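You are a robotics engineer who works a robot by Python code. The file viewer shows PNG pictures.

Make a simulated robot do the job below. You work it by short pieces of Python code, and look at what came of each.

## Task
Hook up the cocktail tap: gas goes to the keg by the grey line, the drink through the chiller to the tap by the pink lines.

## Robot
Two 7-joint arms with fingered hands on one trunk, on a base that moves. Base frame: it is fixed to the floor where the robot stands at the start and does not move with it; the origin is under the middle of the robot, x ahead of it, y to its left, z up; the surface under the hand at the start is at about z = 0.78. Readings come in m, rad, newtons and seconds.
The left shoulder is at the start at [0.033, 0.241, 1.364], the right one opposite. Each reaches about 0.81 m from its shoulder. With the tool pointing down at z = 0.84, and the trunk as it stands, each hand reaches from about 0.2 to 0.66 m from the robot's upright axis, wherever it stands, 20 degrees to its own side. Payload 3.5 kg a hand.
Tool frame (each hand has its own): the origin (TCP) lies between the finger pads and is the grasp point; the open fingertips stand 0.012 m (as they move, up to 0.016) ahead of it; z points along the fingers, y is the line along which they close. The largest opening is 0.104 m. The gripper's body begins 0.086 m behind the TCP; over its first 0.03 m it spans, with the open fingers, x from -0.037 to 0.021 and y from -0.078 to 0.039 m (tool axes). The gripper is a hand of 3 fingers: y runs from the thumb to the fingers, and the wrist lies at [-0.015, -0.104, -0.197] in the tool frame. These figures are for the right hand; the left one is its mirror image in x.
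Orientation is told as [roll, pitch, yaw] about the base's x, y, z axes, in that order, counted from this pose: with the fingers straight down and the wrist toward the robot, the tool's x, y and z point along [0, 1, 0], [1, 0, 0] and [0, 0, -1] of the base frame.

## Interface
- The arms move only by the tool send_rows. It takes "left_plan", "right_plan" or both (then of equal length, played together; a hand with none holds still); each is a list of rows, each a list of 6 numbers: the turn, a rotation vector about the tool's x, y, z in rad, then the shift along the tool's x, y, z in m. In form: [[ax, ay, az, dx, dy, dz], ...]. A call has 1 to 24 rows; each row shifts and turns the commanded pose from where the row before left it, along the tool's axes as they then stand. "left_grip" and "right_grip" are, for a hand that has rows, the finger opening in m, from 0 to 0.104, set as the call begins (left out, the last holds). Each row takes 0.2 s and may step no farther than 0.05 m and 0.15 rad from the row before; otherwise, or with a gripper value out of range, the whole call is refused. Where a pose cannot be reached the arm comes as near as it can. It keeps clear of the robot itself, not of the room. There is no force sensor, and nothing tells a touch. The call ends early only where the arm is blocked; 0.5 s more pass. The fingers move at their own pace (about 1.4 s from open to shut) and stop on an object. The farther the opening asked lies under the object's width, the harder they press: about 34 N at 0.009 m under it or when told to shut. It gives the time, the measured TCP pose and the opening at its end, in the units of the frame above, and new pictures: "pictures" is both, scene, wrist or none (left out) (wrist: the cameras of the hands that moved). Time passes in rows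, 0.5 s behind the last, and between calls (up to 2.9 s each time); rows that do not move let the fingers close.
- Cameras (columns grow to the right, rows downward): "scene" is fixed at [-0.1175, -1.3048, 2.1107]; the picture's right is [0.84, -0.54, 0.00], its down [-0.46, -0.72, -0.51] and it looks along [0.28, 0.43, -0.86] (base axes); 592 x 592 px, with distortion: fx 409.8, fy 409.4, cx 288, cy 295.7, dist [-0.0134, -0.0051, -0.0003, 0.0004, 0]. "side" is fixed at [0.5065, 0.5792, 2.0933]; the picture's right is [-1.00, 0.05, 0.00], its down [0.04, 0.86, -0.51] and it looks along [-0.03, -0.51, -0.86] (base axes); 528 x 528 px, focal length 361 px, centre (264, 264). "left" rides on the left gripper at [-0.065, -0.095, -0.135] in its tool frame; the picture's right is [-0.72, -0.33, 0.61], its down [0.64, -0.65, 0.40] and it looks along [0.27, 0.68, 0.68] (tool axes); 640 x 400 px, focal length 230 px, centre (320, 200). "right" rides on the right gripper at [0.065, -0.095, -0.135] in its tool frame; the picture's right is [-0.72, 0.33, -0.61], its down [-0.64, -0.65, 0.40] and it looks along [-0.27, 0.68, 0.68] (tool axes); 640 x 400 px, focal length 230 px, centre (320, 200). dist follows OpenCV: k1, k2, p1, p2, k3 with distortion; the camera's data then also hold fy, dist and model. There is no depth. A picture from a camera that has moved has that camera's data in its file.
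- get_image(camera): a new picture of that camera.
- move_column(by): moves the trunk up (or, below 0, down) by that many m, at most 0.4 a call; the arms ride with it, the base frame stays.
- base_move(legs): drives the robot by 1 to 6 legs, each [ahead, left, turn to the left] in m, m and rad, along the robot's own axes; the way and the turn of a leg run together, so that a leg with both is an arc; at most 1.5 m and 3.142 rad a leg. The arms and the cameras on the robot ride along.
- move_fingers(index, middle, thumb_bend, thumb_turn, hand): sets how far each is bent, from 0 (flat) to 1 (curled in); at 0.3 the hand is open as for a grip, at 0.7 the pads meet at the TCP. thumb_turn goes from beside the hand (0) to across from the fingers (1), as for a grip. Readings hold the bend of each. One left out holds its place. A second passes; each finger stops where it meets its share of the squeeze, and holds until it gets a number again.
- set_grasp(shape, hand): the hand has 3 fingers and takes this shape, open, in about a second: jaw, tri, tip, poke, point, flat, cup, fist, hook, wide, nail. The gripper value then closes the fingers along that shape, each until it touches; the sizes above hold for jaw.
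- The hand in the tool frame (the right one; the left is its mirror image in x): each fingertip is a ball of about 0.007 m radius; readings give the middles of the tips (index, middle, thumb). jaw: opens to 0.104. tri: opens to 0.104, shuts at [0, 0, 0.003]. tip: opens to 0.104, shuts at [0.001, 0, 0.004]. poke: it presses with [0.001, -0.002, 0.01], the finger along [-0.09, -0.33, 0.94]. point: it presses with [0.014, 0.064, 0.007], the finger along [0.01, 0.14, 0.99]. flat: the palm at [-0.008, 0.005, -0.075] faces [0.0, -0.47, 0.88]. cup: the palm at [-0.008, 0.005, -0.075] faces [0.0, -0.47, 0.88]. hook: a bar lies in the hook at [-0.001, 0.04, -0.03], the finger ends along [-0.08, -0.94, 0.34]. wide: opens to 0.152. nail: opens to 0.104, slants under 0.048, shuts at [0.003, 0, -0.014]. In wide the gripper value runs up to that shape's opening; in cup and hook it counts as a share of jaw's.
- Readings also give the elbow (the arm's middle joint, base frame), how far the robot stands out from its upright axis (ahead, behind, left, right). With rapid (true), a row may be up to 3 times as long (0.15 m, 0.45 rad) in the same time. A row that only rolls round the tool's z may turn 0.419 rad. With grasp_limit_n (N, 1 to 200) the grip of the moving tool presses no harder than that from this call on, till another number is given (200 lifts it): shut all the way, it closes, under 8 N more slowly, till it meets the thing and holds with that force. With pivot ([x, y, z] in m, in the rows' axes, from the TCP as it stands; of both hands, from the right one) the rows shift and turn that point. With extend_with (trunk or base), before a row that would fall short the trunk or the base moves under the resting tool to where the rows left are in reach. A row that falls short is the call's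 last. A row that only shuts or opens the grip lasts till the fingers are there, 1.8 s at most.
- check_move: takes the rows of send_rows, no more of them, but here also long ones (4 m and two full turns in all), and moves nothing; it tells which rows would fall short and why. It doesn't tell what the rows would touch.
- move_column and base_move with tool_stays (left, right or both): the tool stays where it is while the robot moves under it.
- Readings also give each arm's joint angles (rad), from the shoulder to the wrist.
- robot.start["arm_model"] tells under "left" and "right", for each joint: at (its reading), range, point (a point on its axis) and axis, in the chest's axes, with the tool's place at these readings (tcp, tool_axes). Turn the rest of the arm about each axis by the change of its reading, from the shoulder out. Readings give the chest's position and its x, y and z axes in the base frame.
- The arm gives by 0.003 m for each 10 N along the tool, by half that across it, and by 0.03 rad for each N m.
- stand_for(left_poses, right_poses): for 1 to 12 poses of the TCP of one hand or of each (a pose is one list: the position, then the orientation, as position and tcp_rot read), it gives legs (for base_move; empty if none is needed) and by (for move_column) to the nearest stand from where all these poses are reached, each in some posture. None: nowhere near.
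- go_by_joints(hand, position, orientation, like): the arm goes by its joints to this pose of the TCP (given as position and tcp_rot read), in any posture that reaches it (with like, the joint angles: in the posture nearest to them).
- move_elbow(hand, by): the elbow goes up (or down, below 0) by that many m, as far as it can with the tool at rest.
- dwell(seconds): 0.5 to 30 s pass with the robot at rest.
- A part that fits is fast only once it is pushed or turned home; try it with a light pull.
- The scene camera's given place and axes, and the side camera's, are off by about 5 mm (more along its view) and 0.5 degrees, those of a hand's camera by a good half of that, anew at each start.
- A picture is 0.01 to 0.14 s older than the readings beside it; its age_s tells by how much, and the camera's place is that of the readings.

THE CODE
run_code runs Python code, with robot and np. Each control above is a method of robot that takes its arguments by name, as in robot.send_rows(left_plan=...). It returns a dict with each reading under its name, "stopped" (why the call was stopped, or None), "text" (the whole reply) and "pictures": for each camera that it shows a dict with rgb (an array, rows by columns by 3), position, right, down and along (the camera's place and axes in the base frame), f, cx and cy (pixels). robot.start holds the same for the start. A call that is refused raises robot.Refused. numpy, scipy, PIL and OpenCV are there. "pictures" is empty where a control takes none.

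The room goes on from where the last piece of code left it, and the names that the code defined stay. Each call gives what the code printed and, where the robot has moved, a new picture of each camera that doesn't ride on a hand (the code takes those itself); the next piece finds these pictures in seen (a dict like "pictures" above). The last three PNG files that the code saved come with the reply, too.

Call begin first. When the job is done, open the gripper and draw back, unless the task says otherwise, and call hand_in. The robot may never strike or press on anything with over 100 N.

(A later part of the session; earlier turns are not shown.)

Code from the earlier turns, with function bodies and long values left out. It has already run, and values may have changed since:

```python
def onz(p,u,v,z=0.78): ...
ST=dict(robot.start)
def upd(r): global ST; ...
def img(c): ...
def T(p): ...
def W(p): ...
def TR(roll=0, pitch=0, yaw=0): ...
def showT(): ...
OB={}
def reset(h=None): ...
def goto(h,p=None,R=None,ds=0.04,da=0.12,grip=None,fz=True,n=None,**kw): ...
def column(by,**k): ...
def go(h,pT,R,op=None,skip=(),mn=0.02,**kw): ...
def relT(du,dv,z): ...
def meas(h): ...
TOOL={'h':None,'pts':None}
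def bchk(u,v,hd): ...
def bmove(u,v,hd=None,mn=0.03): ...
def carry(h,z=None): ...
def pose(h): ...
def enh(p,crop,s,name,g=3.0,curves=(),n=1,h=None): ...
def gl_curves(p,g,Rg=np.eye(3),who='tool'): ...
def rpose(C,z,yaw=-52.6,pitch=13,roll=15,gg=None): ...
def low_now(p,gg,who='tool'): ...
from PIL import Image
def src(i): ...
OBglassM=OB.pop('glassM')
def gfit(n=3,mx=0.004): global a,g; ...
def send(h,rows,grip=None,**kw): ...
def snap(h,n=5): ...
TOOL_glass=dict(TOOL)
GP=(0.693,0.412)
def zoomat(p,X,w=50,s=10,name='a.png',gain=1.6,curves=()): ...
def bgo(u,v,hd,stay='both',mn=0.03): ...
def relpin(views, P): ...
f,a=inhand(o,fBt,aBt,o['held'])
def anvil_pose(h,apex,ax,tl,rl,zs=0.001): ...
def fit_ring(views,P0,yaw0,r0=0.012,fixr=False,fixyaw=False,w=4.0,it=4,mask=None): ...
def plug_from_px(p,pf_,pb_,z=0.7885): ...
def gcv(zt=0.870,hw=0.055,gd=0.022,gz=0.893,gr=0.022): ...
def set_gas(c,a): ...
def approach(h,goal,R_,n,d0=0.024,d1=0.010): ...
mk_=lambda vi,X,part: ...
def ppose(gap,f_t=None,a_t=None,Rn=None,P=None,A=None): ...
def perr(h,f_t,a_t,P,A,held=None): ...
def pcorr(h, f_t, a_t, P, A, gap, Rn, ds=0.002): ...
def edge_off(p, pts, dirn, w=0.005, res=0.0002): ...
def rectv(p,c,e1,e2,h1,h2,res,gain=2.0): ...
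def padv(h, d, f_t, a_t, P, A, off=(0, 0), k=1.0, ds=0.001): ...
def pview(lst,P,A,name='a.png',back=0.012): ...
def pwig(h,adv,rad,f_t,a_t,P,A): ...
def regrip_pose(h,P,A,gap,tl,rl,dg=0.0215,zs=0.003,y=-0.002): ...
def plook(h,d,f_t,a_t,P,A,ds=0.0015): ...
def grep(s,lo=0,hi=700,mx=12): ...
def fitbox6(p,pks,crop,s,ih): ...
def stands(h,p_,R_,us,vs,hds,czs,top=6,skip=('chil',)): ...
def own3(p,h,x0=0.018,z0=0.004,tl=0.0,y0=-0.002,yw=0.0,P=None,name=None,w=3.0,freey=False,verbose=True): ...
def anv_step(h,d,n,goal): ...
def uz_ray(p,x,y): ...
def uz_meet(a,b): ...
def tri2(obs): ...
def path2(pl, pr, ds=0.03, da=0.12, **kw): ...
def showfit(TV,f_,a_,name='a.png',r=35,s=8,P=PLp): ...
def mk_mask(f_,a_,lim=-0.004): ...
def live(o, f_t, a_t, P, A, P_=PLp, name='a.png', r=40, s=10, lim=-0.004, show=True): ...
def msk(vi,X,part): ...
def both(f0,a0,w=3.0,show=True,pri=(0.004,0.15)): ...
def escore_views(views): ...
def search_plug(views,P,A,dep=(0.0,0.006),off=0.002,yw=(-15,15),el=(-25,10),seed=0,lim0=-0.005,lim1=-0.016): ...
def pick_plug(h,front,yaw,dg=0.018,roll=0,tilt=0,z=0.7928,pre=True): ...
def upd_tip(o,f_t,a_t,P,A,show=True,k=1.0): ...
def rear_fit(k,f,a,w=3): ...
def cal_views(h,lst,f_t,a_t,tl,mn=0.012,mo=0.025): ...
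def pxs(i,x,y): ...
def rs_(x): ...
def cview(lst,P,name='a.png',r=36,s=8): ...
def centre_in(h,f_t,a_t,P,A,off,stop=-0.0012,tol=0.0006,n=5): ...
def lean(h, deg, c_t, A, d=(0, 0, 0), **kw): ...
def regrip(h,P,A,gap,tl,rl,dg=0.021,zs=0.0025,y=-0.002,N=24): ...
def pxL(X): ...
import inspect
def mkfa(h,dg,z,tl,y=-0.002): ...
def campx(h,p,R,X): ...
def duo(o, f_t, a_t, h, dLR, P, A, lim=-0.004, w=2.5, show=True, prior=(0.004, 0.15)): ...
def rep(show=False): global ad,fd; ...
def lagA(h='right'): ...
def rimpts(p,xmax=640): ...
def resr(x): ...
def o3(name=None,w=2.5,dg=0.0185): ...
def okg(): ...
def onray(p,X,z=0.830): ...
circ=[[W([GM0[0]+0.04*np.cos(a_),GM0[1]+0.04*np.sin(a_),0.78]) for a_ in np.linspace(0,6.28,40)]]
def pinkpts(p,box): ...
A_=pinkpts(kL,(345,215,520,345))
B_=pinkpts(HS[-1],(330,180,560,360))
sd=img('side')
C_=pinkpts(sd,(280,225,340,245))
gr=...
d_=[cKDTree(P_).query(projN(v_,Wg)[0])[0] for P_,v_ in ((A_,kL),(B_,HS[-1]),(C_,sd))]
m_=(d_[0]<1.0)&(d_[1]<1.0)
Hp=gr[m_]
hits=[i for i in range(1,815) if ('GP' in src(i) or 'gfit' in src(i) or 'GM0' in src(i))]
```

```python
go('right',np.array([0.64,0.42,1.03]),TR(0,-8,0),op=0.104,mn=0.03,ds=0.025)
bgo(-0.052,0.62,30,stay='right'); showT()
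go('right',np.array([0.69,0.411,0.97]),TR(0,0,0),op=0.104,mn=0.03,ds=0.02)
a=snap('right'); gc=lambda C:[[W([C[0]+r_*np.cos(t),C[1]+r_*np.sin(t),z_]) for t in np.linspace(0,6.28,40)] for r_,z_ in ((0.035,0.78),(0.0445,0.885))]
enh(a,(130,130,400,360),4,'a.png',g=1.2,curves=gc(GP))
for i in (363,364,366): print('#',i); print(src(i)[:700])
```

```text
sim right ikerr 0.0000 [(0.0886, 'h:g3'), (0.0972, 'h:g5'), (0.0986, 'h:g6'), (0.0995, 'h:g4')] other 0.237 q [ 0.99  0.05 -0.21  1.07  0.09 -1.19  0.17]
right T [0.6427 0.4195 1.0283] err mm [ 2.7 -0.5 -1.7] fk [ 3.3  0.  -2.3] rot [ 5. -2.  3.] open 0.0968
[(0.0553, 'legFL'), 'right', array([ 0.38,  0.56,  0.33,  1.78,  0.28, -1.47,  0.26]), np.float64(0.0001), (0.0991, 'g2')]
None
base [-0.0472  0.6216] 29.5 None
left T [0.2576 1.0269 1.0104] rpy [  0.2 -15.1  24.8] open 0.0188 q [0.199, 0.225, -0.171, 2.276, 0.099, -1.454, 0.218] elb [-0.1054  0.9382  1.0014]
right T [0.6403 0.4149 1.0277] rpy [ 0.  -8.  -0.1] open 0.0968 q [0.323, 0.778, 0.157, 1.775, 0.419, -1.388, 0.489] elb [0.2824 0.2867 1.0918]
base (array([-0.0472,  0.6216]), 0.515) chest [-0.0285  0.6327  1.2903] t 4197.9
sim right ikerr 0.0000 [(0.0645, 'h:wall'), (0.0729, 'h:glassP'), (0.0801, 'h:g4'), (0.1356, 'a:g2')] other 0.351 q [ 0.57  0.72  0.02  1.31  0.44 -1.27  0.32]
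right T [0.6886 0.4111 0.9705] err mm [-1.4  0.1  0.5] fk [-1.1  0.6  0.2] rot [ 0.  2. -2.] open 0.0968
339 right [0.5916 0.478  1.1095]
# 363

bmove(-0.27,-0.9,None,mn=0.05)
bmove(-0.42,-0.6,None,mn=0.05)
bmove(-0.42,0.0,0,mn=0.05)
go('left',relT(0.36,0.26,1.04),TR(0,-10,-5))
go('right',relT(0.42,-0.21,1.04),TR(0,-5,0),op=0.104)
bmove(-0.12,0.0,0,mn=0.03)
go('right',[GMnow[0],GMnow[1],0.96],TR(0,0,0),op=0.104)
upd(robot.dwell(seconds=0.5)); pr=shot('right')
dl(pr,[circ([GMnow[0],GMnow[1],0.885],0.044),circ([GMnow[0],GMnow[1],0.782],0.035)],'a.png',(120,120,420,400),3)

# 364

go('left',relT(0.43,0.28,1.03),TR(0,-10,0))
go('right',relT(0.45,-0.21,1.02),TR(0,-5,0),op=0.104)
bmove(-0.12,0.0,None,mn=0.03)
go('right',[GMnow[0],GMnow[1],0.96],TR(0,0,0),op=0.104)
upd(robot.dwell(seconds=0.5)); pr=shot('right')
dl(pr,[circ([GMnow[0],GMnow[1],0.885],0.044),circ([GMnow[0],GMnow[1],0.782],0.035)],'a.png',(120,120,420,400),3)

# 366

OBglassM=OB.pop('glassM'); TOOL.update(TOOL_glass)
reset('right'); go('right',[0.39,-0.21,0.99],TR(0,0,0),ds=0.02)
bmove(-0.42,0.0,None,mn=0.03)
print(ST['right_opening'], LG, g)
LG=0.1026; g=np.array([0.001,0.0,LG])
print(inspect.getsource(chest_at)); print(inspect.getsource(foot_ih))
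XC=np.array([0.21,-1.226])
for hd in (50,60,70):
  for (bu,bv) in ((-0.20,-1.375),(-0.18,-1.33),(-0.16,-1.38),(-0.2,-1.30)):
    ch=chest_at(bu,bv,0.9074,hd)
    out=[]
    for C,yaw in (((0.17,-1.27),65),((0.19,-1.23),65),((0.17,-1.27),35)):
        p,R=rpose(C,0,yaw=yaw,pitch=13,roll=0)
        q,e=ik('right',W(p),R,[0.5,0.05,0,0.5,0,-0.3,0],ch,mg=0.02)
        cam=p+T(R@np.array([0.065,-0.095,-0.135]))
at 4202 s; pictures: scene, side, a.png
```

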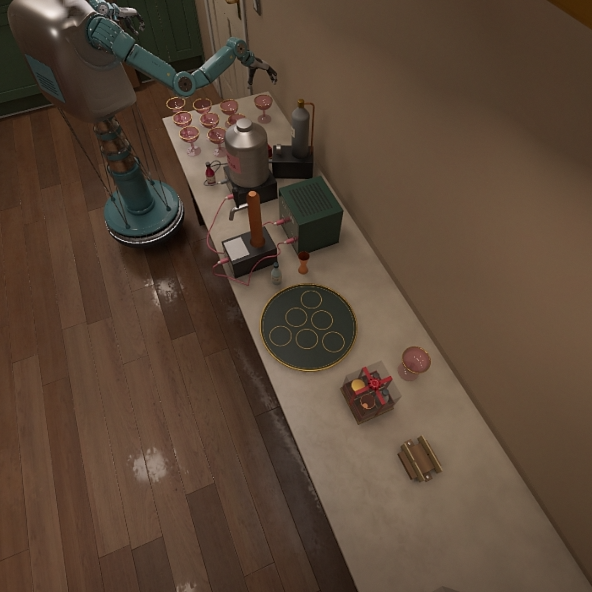

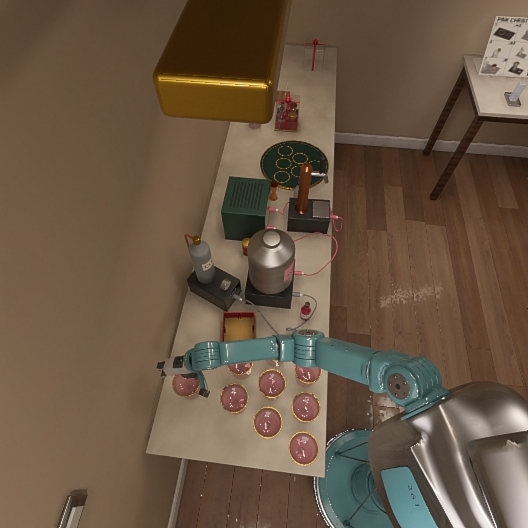

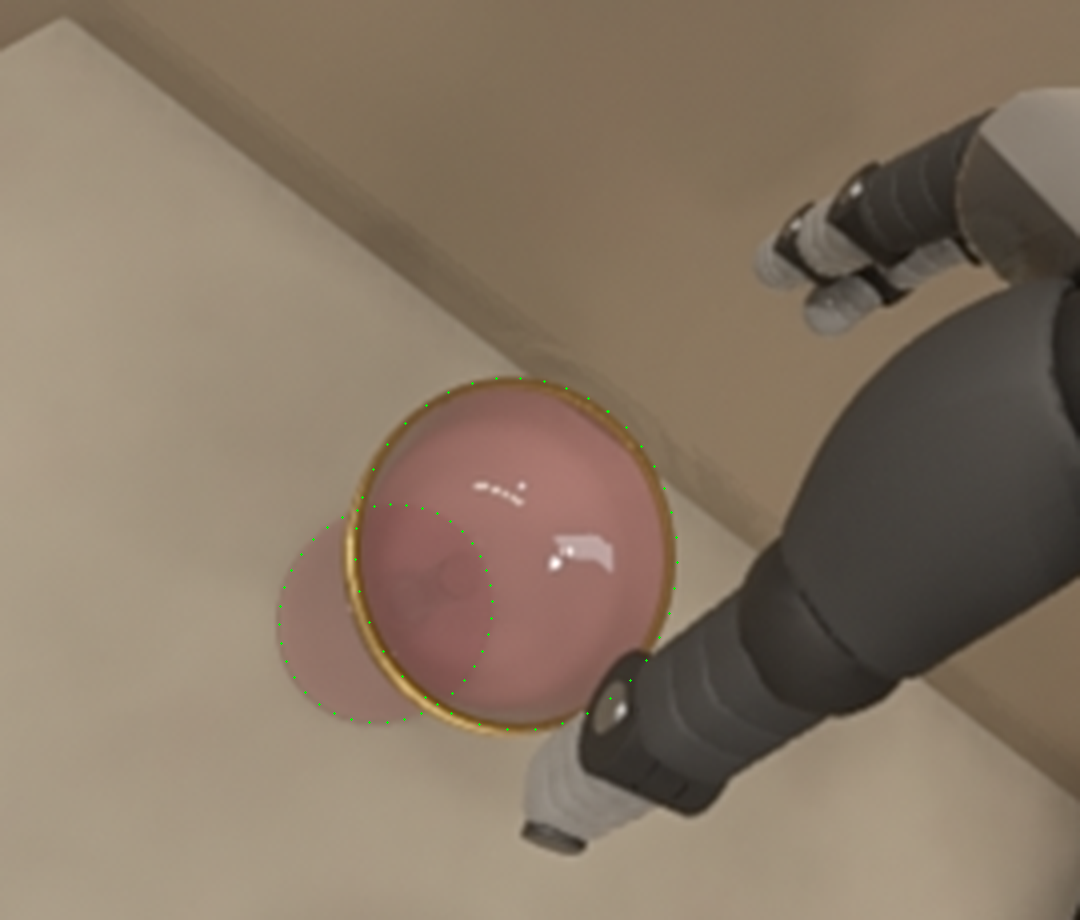

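```python
print(ST['right_fingertips'])
pg=np.array([GP[0]-0.0005,GP[1]+0.001,0.882])
go('right',pg+[0,0,0.03],TR(0,0,0),skip=('glassP',),ds=0.02)
goto('right',W(pg),TR(0,0,0),ds=0.006)
upd(robot.dwell(seconds=0.5)); print(T(pose('right')[0])-pg)
send('right',[[0,0,0,0,0,0]]*5,grip=0.06,grasp_limit_n=6); print(ST['right_opening'],ST['right_fingertips'])
send('right',[[0,0,0,0,0,0]]*3,grasp_limit_n=10); print(ST['right_opening'],ST['right_fingertips'])
t,Rm=meas('right'); GIH=Rm.T@(W([*GP,0.78])-t); print(GIH)
send('right',[[0,0,0,0,0,-0.005]]*4); upd(robot.dwell(seconds=0.5)); print(ST['right_opening'])
LG=float(GIH[2]); g=GIH.copy(); gfit(3,0.008); print(g,low_now(a,g))
enh(a,(160,150,400,350),4,'a.png',g=1.2,curves=gl_curves(a,g,who='tc')[:1])
```

```text
[[0.006, 0.0578, 0.004], [-0.0112, 0.0584, 0.0041], [-0.0002, -0.06, -0.0002]]
sim right ikerr 0.0000 [(0.0557, 'h:g4'), (0.0638, 'h:wall'), (0.0869, 'h:g0'), (0.1289, 'a:g4')] other 0.351 q [ 0.55  0.67 -0.02  1.17  0.42 -1.1   0.32]
right T [0.6933 0.4123 0.9111] err mm [ 0.8 -0.7 -0.9] fk [-0.1  0.7 -1.2] rot [-3. -3. -4.] open 0.0968
right T [0.6932 0.4127 0.8837] err mm [ 0.7 -0.3  1.7] fk [-0.2 -0.3  0.8] rot [-3. -3. -4.] open 0.0968
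[ 0.0007 -0.0003  0.0017]
0.0798 [[0.0062, 0.0489, 0.0037], [-0.0116, 0.0484, 0.004], [0.0002, -0.0484, 0.0027]]
0.0796 [[0.0074, 0.0479, 0.0041], [-0.0116, 0.0484, 0.004], [0.0002, -0.0484, 0.0027]]
[-0.0004 -0.0002  0.1031]
0.0796
[-0.0001  0.0017  0.1031] [  0.6952   0.4118   0.799    0.5429 156.3718]
at 4212 s; pictures: scene, side, a.png
```

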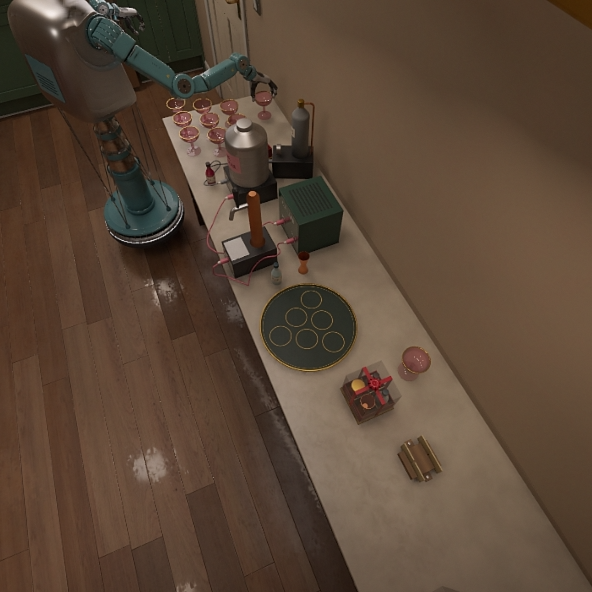

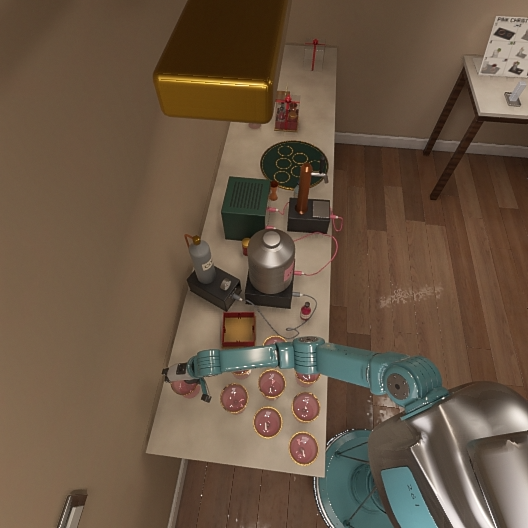

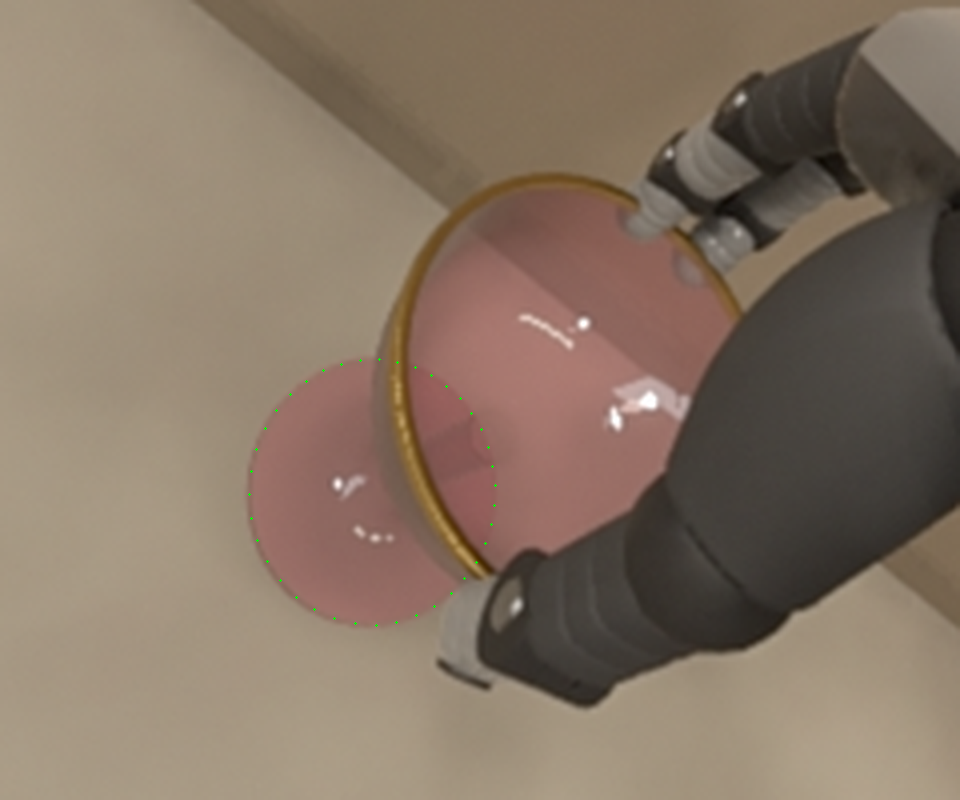

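```python
OB.pop('glassP'); TOOL.update(TOOL_glass); reset()
R_l=TR(0,0,0)
go('right',np.array([0.69,0.412,1.06]),R_l,ds=0.02,mn=0.012)
go('right',np.array([0.64,0.42,1.06]),R_l,ds=0.02,mn=0.03)
bgo(-0.05,0.62,0,stay='right')
go('right',relT(0.50,-0.21,1.06),R_l,ds=0.02,mn=0.03)
bmove(-0.43,0.60,None,mn=0.035); print(ST['right_opening'])
go('left',relT(0.43,0.28,1.03),TR(0,-10,0))
bmove(-0.43,0.02,0,mn=0.04); gfit(2,0.008); print(g,ST['right_opening'])
bmove(-0.13,0.02,None,mn=0.025); showT()
GH=np.array([0.395,-0.192])
p,R=rpose(GH,0.90,yaw=0,pitch=0.4,roll=0); go('right',p,R,ds=0.02,da=0.04,mn=0.02)
upd(robot.dwell(seconds=0.5)); gfit(3,0.008); print(g,low_now(a,g))
enh(a,(100,100,420,380),3,'a.png',g=1.2,curves=gl_curves(a,g,who='tc')[:1]+gc(GH)[:1])
```

```text
sim right ikerr 0.0000 [(0.0678, 'h:wall'), (0.0703, 'h:g4'), (0.0977, 'h:g0'), (0.1367, 'a:g2')] other 0.351 q [ 0.72  0.79 -0.    1.4   0.49 -1.49  0.32]
right T [0.6895 0.4109 1.0621] err mm [-0.5 -1.1  2.1] fk [-1.4 -0.4  0.2] rot [1. 5. 6.] open 0.0771
sim right ikerr 0.0000 [(0.0963, 'h:wall'), (0.1499, 'h:g4'), (0.1551, 'a:g2'), (0.1632, 'a:g1')] other 0.351 q [ 0.53  0.8   0.1   1.68  0.5  -1.6   0.43]
right T [0.6394 0.4202 1.0568] err mm [-0.6  0.2 -3.2] fk [-1.2  0.7 -2.8] rot [ 0. -1.  4.] open 0.0785
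[(0.0533, 'legFL'), 'right', array([ 1.13,  0.13, -0.37,  1.  ,  0.27, -1.35,  0.23]), np.float64(0.0001), (0.2062, 'g2')]
None
sim right ikerr 0.0000 [(0.129, 'a:g2'), (0.147, 'h:g4'), (0.1483, 'h:g3'), (0.1489, 'h:wall')] other 0.255 q [ 0.67  0.39 -0.36  2.04  0.35 -1.84  0.5 ]
right T [0.453  0.4177 1.0583] err mm [-1.7  0.3 -1.7] fk [-2.1  1.4 -1.5] rot [ 3. -4.  3.] open 0.0783
bchk [(0.0519, 'legFL'), (0.0571, 'g3'), (0.0571, 'g5')]
base [-0.4324  0.602 ] 1.1
0.0783
sim left ikerr 0.0000 [(0.3629, 'h:g7'), (0.3697, 'h:table'), (0.4092, 'h:apron'), (0.4812, 'a:g7')] other 0.285 q [ 0.17  0.34  0.07  2.38  0.32 -1.64  0.19]
left T [-0.0081  0.8896  1.0299] err mm [-0.2 -0.5 -0.1] fk [ 0.   1.9 -0.1] rot [ 1. -2.  1.] open 0.0188
bchk [(0.166, 'g5'), (0.1761, 'g2'), (0.2083, 'g7')]
bchk [(0.1412, 'hose2'), (0.1665, 'g2'), (0.1706, 'g5')]
base [-0.4292  0.0404] 0.5
[0.0028 0.0019 0.1031] 0.0778
bchk [(0.0546, 'keg'), (0.0798, 'spout'), (0.0876, 'kegn')]
base [-0.1339  0.0196] 0.4
left T [0.293  0.3024 1.0294] rpy [  0.2 -10.1  -0.7] open 0.0188 q [0.166, 0.351, 0.068, 2.382, 0.318, -1.634, 0.192] elb [-0.0374  0.3676  1.0079]
right T [ 0.3653 -0.1844  1.0604] rpy [-0.1 -0.1 -0.1] open 0.0781 q [0.665, 0.384, -0.353, 2.047, 0.346, -1.843, 0.501] elb [ 0.091  -0.3217  1.0713]
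base (array([-0.1339,  0.0196]), 0.007000000000000006) chest [-0.111   0.0207  1.2908] t 4232.5
sim right ikerr 0.0000 [(0.0643, 'h:keg'), (0.075, 'h:chil'), (0.0768, 'a:spout'), (0.0973, 'h:kegn')] other 0.324 q [ 0.6   0.39 -0.37  1.88  0.32 -1.62  0.45]
right T [ 0.3936 -0.197   1.0008] err mm [-0.3 -2.2 -3.3] fk [ 0.3 -1.2 -1.8] rot [-0. -1. -3.] open 0.0789
[0.0047 0.0014 0.1031] [  0.3943  -0.1915   0.8968   2.6068 -89.7064]
at 4234 s; pictures: scene, side, a.png
```

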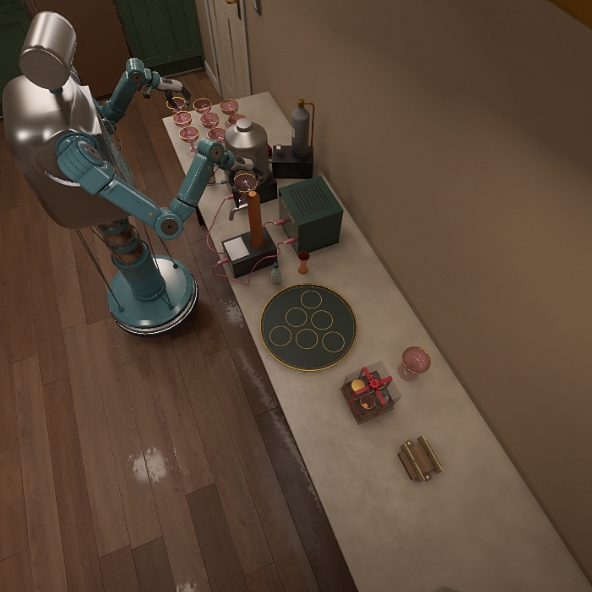

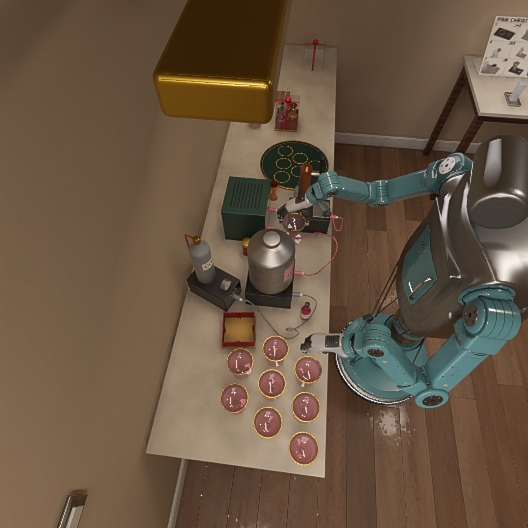

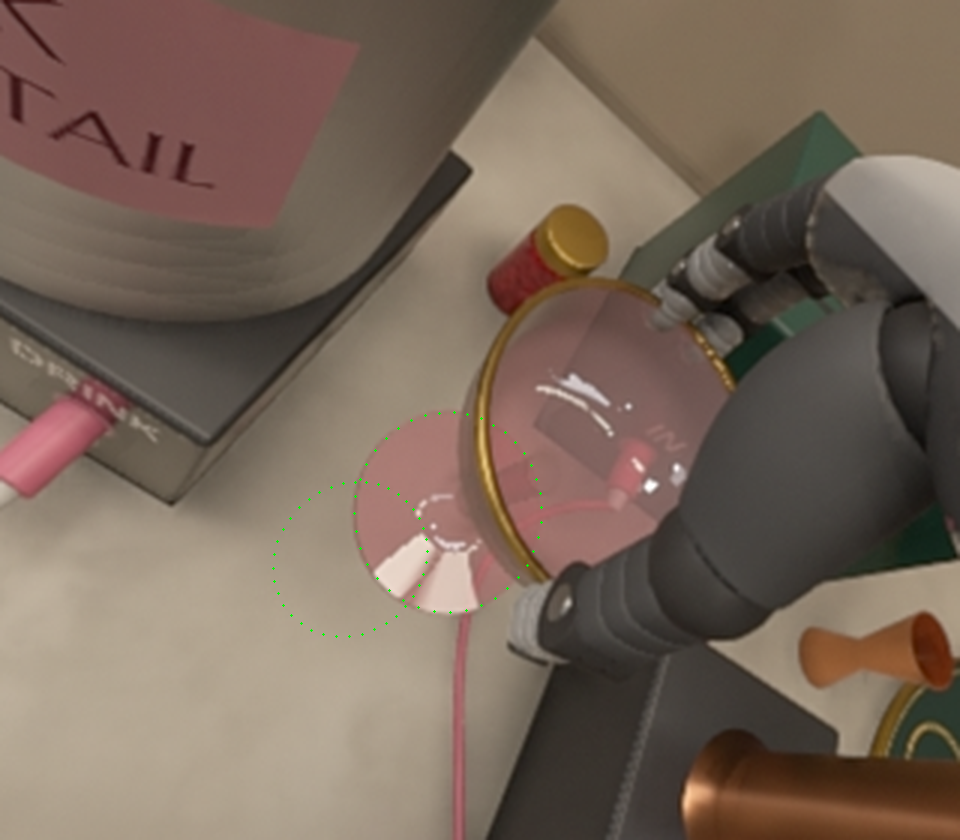

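```python
GH=np.array([0.396,-0.196])
def KK(): return dict(yaw=0,pitch=float(np.degrees(np.arctan2(g[1]-0.001,LG))),roll=float(np.degrees(np.arctan2(g[0],LG))))
p,R=rpose(GH,0.84,**KK()); go('right',p,R,ds=0.015,da=0.04,mn=0.012)
p,R=rpose(GH,0.795,**KK()); go('right',p,R,ds=0.01,da=0.04,mn=0.008,fz=False)
upd(robot.dwell(seconds=0.5)); gfit(3,0.008); ln=low_now(a,g); print(g,ln)
enh(a,(100,100,420,380),3,'b.png',g=1.2,curves=gl_curves(a,g,who='tc')[:1]+gc(GH)[:1])
assert ln[3]<2.5
K=KK()
p,R=rpose(GH,0.784,**K); goto('right',W(p),R,ds=0.002,da=0.01,fz=False)
p,R=rpose(GH,0.7785,**K); goto('right',W(p),R,ds=0.001,fz=False)
gfit(2,0.008); print(g,low_now(a,g))
send('right',[[0]*6]*3,grip=0.09); send('right',[[0]*6]*3,grip=0.104); print(ST['right_opening'])
goto('right',W(p+[0,0,0.04]),R,ds=0.008); TOOL['pts']=None
OB['glassM']=(OBglassM[0],np.array([GH[0],GH[1],OBglassM[1][2]]),*OBglassM[2:])
go('right',p+[-0.01,0,0.12],TR(0,0,0),ds=0.02,mn=0.01)
a=snap('right'); enh(a,(60,100,420,400),3,'a.png',g=1.2,curves=gc(GH))
```

```text
sim right ikerr 0.0000 [(0.0585, 'h:chil'), (0.0658, 'h:keg'), (0.0808, 'a:spout'), (0.0919, 'h:kegb')] other 0.334 q [ 0.51  0.39 -0.42  1.79  0.23 -1.47  0.46]
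right T [ 0.3944 -0.1943  0.9451] err mm [-0.6  1.7  1.9] fk [0.5 1.5 0.9] rot [ 2. -1. -4.] open 0.0789
sim right ikerr 0.0000 [(0.0545, 'h:hose2'), (0.0579, 'h:chil'), (0.0652, 'h:keg'), (0.0885, 'a:spout')] other 0.339 q [ 0.46  0.37 -0.44  1.7   0.18 -1.33  0.46]
right T [ 0.3968 -0.1942  0.8985] err mm [1.8 1.8 0.3] fk [1.  1.4 0. ] rot [ 3. -1. -3.] open 0.0789
[0.0056 0.0015 0.1031] [   0.3973   -0.1938    0.7947    0.6414 -100.2189]
right T [ 0.3955 -0.1951  0.8882] err mm [0.5 0.9 0.9] fk [0.9 1.7 0.5] rot [4. 2. 5.] open 0.0789
right T [ 0.395  -0.1957  0.8832] err mm [-0.   0.3  1.4] fk [1.2 1.7 0.5] rot [4. 1. 6.] open 0.0763
[0.0036 0.0014 0.1031] [ 0.3966 -0.1965  0.779   0.8609 84.1577]
0.0956
right T [ 0.3968 -0.195   0.9219] err mm [1.8 1.  0.1] fk [1.4 0.5 0.2] rot [4. 1. 6.] open 0.0956
sim right ikerr 0.0000 [(0.06, 'h:chil'), (0.0637, 'h:glassM'), (0.0667, 'h:keg'), (0.0802, 'a:spout')] other 0.332 q [ 0.57  0.4  -0.35  1.92  0.31 -1.63  0.46]
right T [ 0.3846 -0.1956  1.0022] err mm [-0.4  0.4  0.4] fk [-0.4 -0.2  0.5] rot [-2.  1. -4.] open 0.0956
340 right [ 0.2879 -0.1288  1.1423]
at 4254 s; pictures: scene, side, b.png, a.png
```

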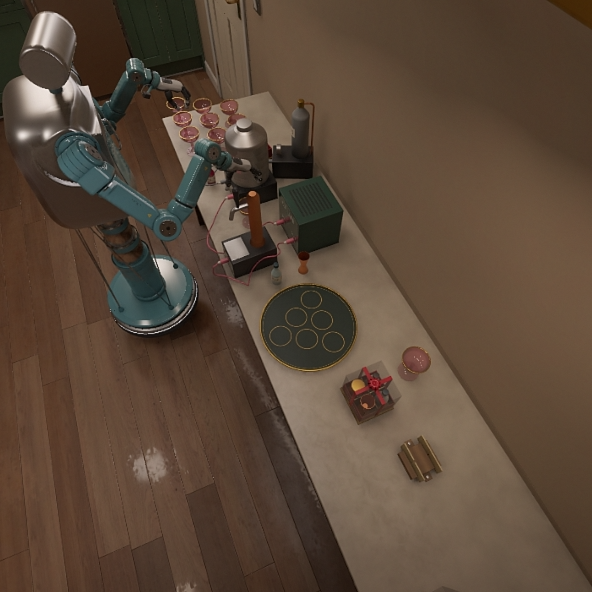

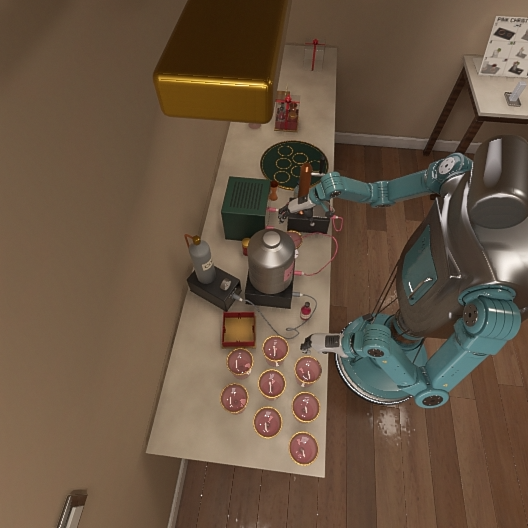

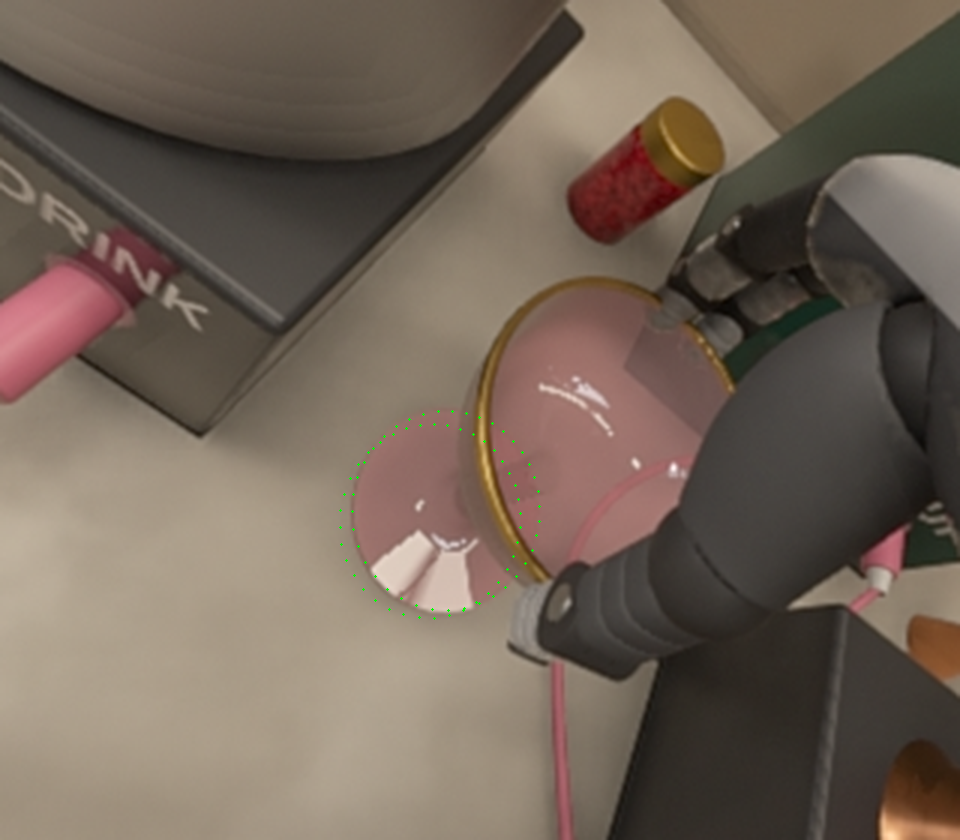

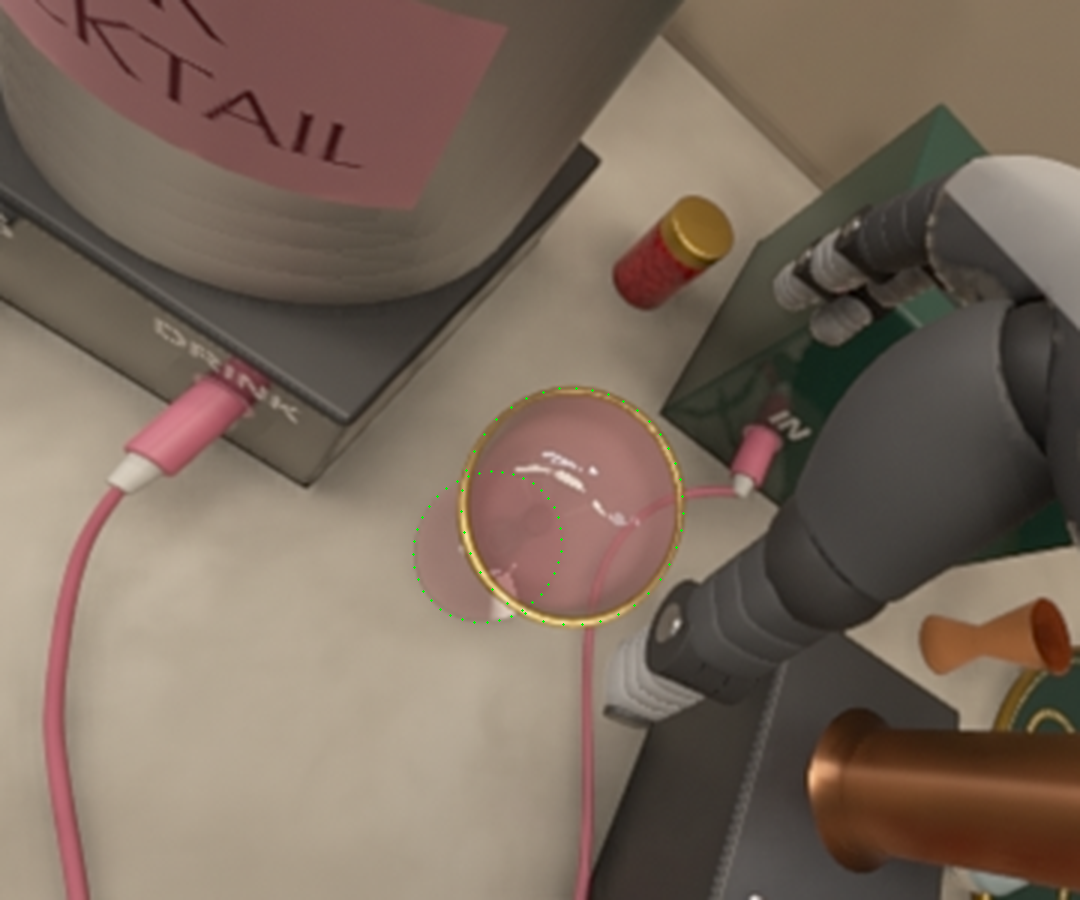

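```python
kL=snap('left'); enh(kL,(0,0,640,400),2,'c.png',g=1.3)
go('right',np.array([0.34,-0.19,1.04]),TR(0,-5,0),ds=0.02,mn=0.03)
bmove(-0.45,0.02,None,mn=0.04)
upd(robot.set_grasp(shape='jaw',hand='left')); reset(); send('left',[[0]*6]*3,grip=0.104); showT()
S0=robot.start['pictures']; print(S0.keys())
sc,sd=img('scene'),img('side')
def sbs(a_,b_,box,s,name):
    ims=[np.array(Image.fromarray(np.asarray(p_['rgb']).astype(np.uint8)).crop(box).resize(((box[2]-box[0])*s,(box[3]-box[1])*s),Image.LANCZOS)) for p_ in (a_,b_)]
    Image.fromarray(np.hstack(ims)).save(name)
sbs(S0['scene'],sc,(150,80,460,500),3,'a.png'); sbs(S0['side'],sd,(140,30,360,485),3,'b.png')
```

```text
341 left [0.1759 0.2405 1.1487]
sim right ikerr 0.0000 [(0.0702, 'h:keg'), (0.0951, 'a:spout'), (0.1026, 'h:chil'), (0.1032, 'h:kegn')] other 0.313 q [ 0.49  0.43 -0.33  2.21  0.28 -1.75  0.52]
right T [ 0.3418 -0.1892  1.0401] err mm [1.8 0.8 0.1] fk [ 1.3  0.9 -0.3] rot [-0. -4. -2.] open 0.0956
bchk [(0.075, 'keg'), (0.1072, 'spout'), (0.108, 'kegn')]
base [-0.455   0.0253] 0.4
left T [-0.0232  0.3029  1.0289] rpy [  0.2 -10.1  -0.9] open 0.098 q [0.166, 0.351, 0.068, 2.382, 0.318, -1.634, 0.192] elb [-0.3517  0.3694  1.0109]
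right T [ 0.0239 -0.1904  1.0407] rpy [-0.1 -5.2 -0.3] open 0.0956 q [0.492, 0.426, -0.33, 2.204, 0.272, -1.749, 0.518] elb [-0.2702 -0.3345  1.0462]
base (array([-0.4554,  0.0252]), 0.007000000000000006) chest [-0.4288  0.0208  1.2907] t 4264.6
dict_keys(['scene', 'right', 'left', 'side'])
at 4265 s; pictures: scene, side, c.png, a.png, b.png
```

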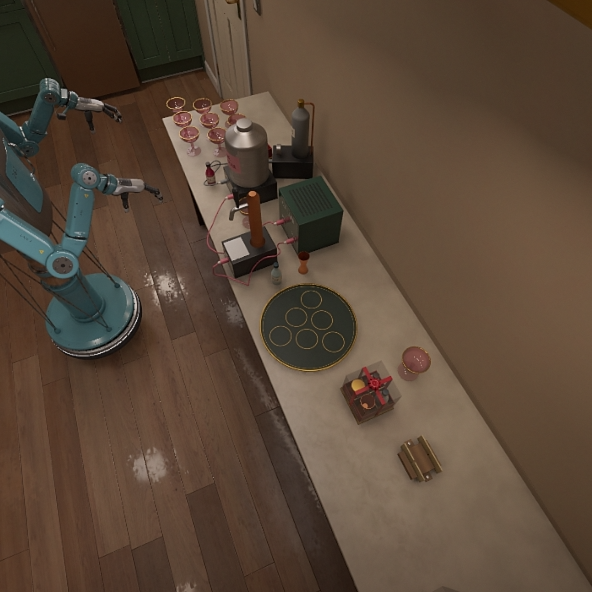

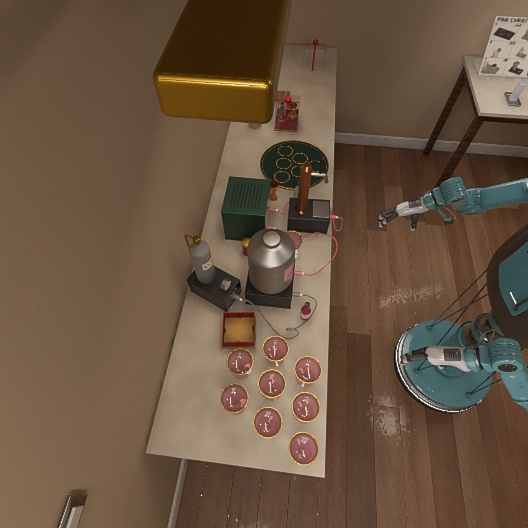

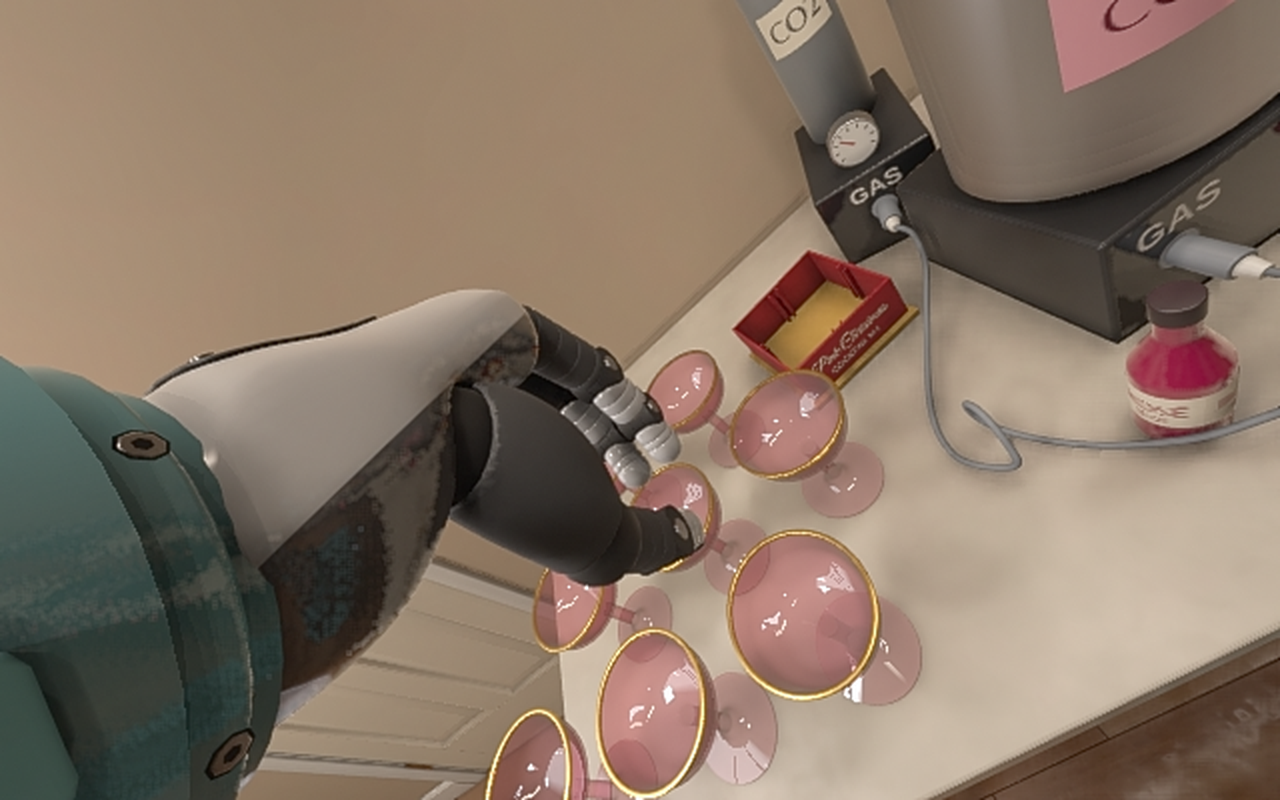

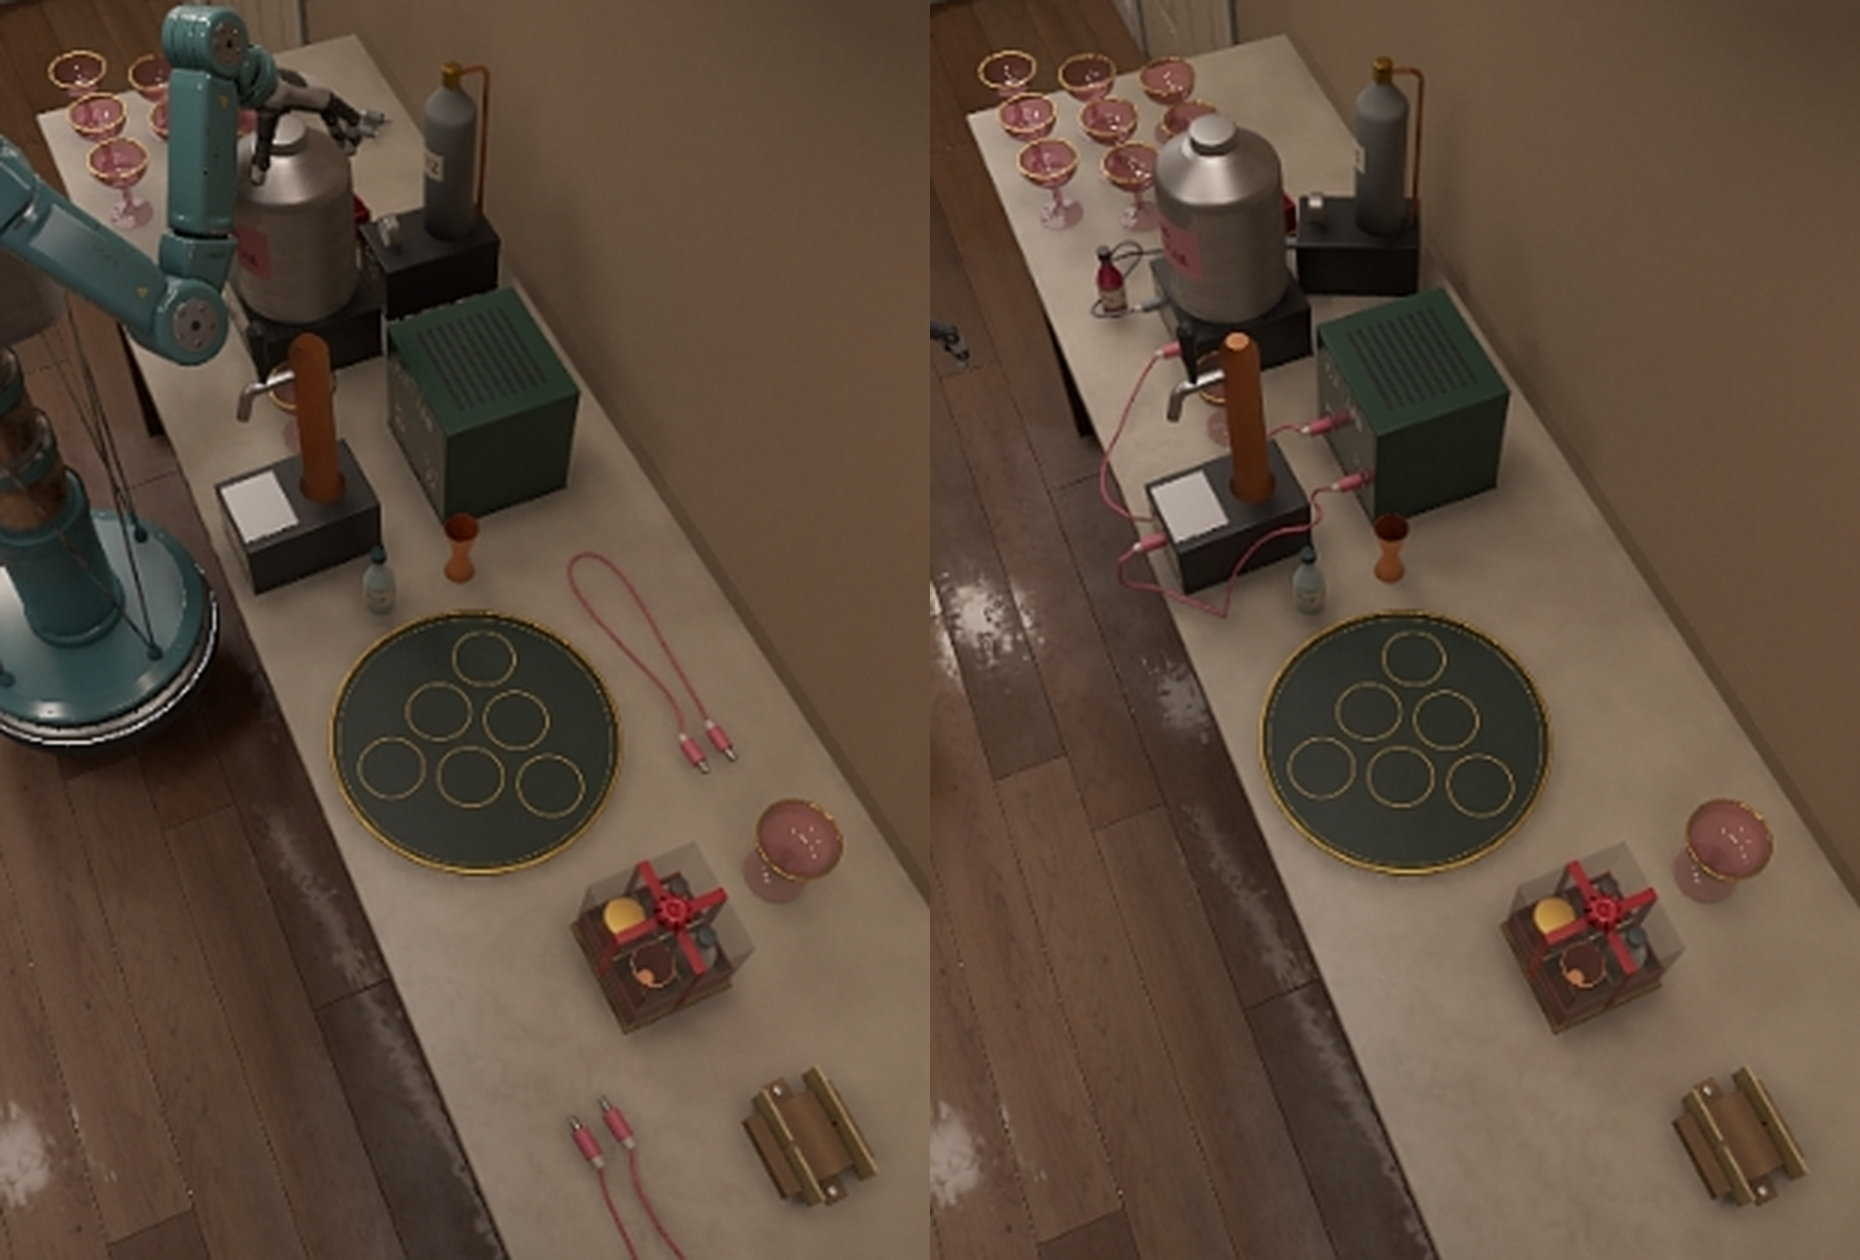

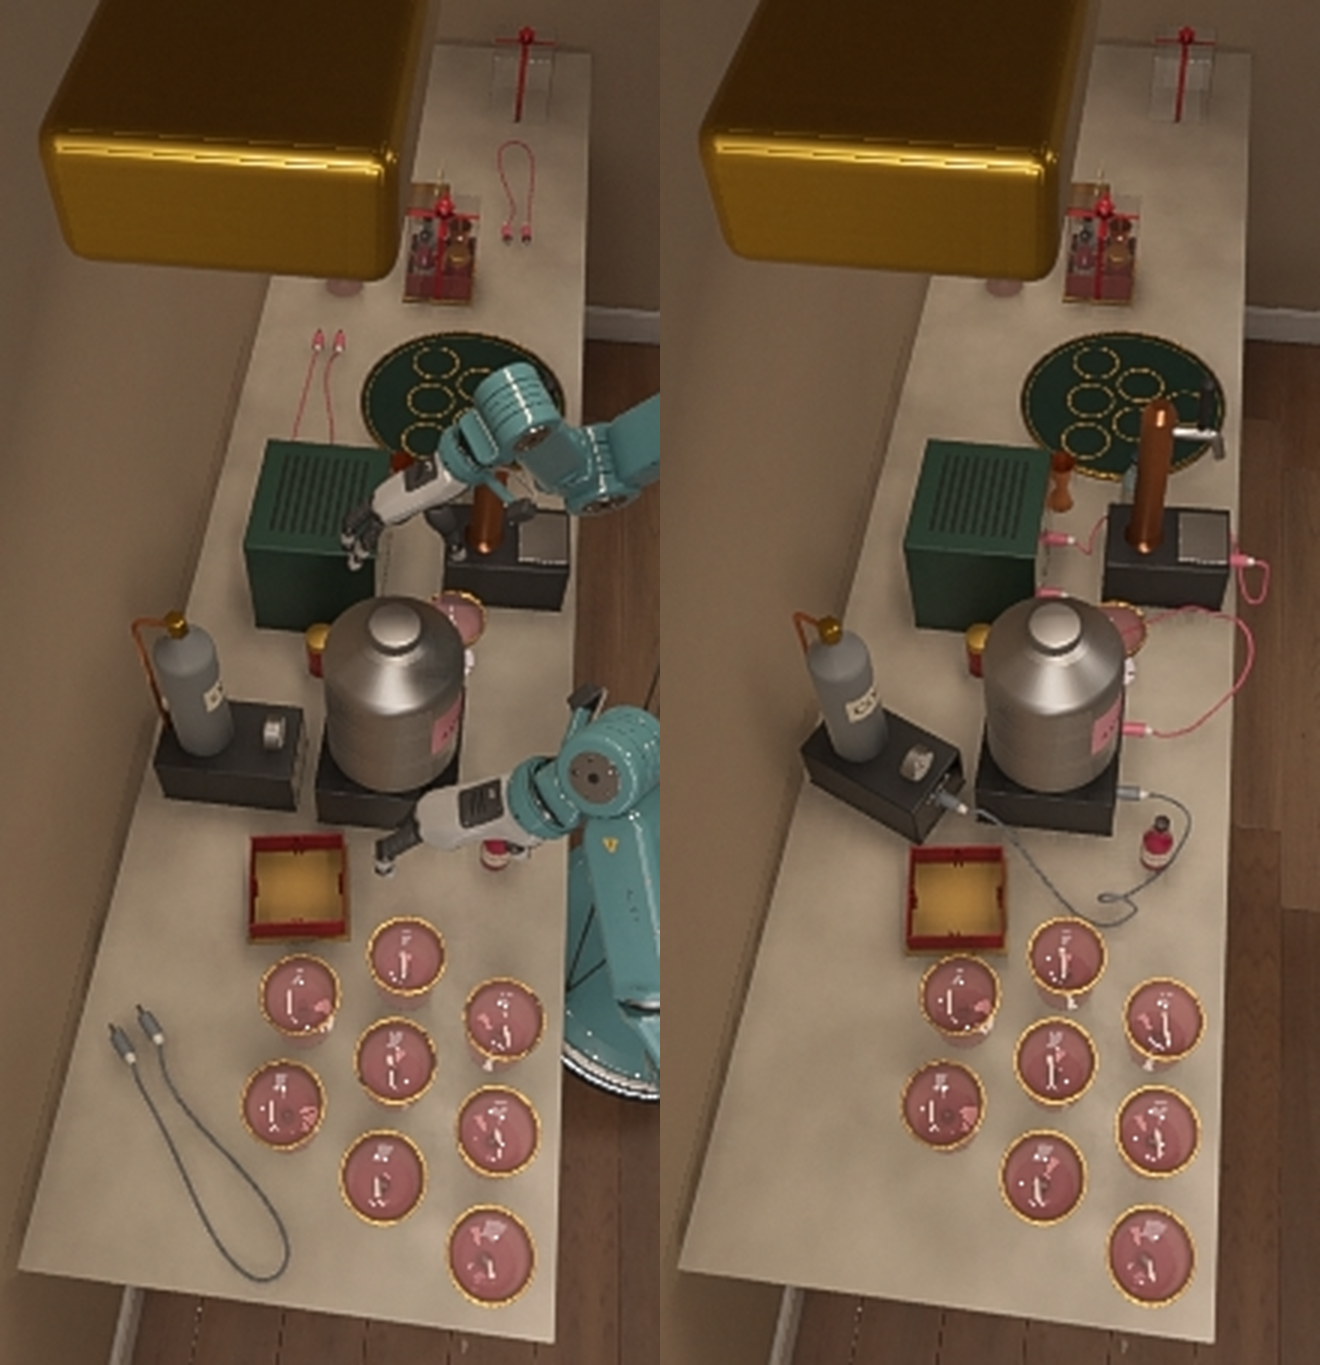

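```python
bx=(180,255,260,355)
enh(S0['side'],bx,9,'a.png',g=2.2); enh(sd,bx,9,'b.png',g=2.2)
print(OB.get('gas'),[n for n in OB])
from scipy.ndimage import map_coordinates as mc
def boxfit(p,x0,hu,hv,ztop):
    im=np.asarray(p['rgb']).astype(float).mean(2)
    def edges(x):
        c,s=np.cos(x[2]),np.sin(x[2]); P=lambda a,b,z:W([x[0]+c*a-s*b,x[1]+s*a+c*b,z])
        return P
    return edges
for nm,p_,pts in (('start',S0['side'],[(167/3+140,796/3+30),(296/3+140,809/3+30)]),('now',sd,[((808-660)/3+140,776/3+30),((921-660)/3+140,841/3+30)])):
    A1,A2=[T(onz(p_,*q_,0.78)) for q_ in pts]; d=A1-A2; print(nm,A1.round(3),A2.round(3),'angle %.1f len %.3f'%(np.degrees(np.arctan2(d[1],d[0])),np.linalg.norm(d)))
for nm,p_,q_ in (('box start',S0['side'],(298/3+140,890/3+30)),('box now',sd,((956-660)/3+140,902/3+30))): print(nm,T(onz(p_,*q_,0.785)).round(3))
```

```text
('c', array([0.7093, 0.0077, 0.96  ]), 0.037, 0.17999999999999994) ['table', 'wall', 'kegb', 'keg', 'kegn', 'gasb', 'gas', 'gauge', 'pipe', 'chil', 'tapb', 'tower', 'spout', 'glassR', 'bottle', 'jar', 'jigger', 'sbottle', 'gift', 'tray', 'rib', 'g0', 'g1', 'g2', 'g3', 'g4', 'g5', 'g6', 'g7', 'switch', 'round', 'booth', 't2', 't3', 'cab', 'legFL', 'legBL', 'apron', 'wall3', 'k_base', 'k_prop', 'k_rack', 'k_card', 'k_trees', 'k_disc', 'k_sp', 'wallS', 'cover', 'bow', 'dframe', 'dhandle', 'plugB', 'plugA', 'rbox', 'lamp', 'plugP1', 'plugP2', 'plugQ1', 'hose2', 'plugQ2', 'hose1', 'glassM']
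start [0.75  0.051 0.78 ] [0.575 0.05  0.78 ] angle 0.3 len 0.175
now [0.782 0.025 0.78 ] [0.614 0.101 0.78 ] angle -24.5 len 0.185
box start [0.555 0.165 0.785]
box now [0.555 0.181 0.785]
at 4265 s; pictures: a.png, b.png
```

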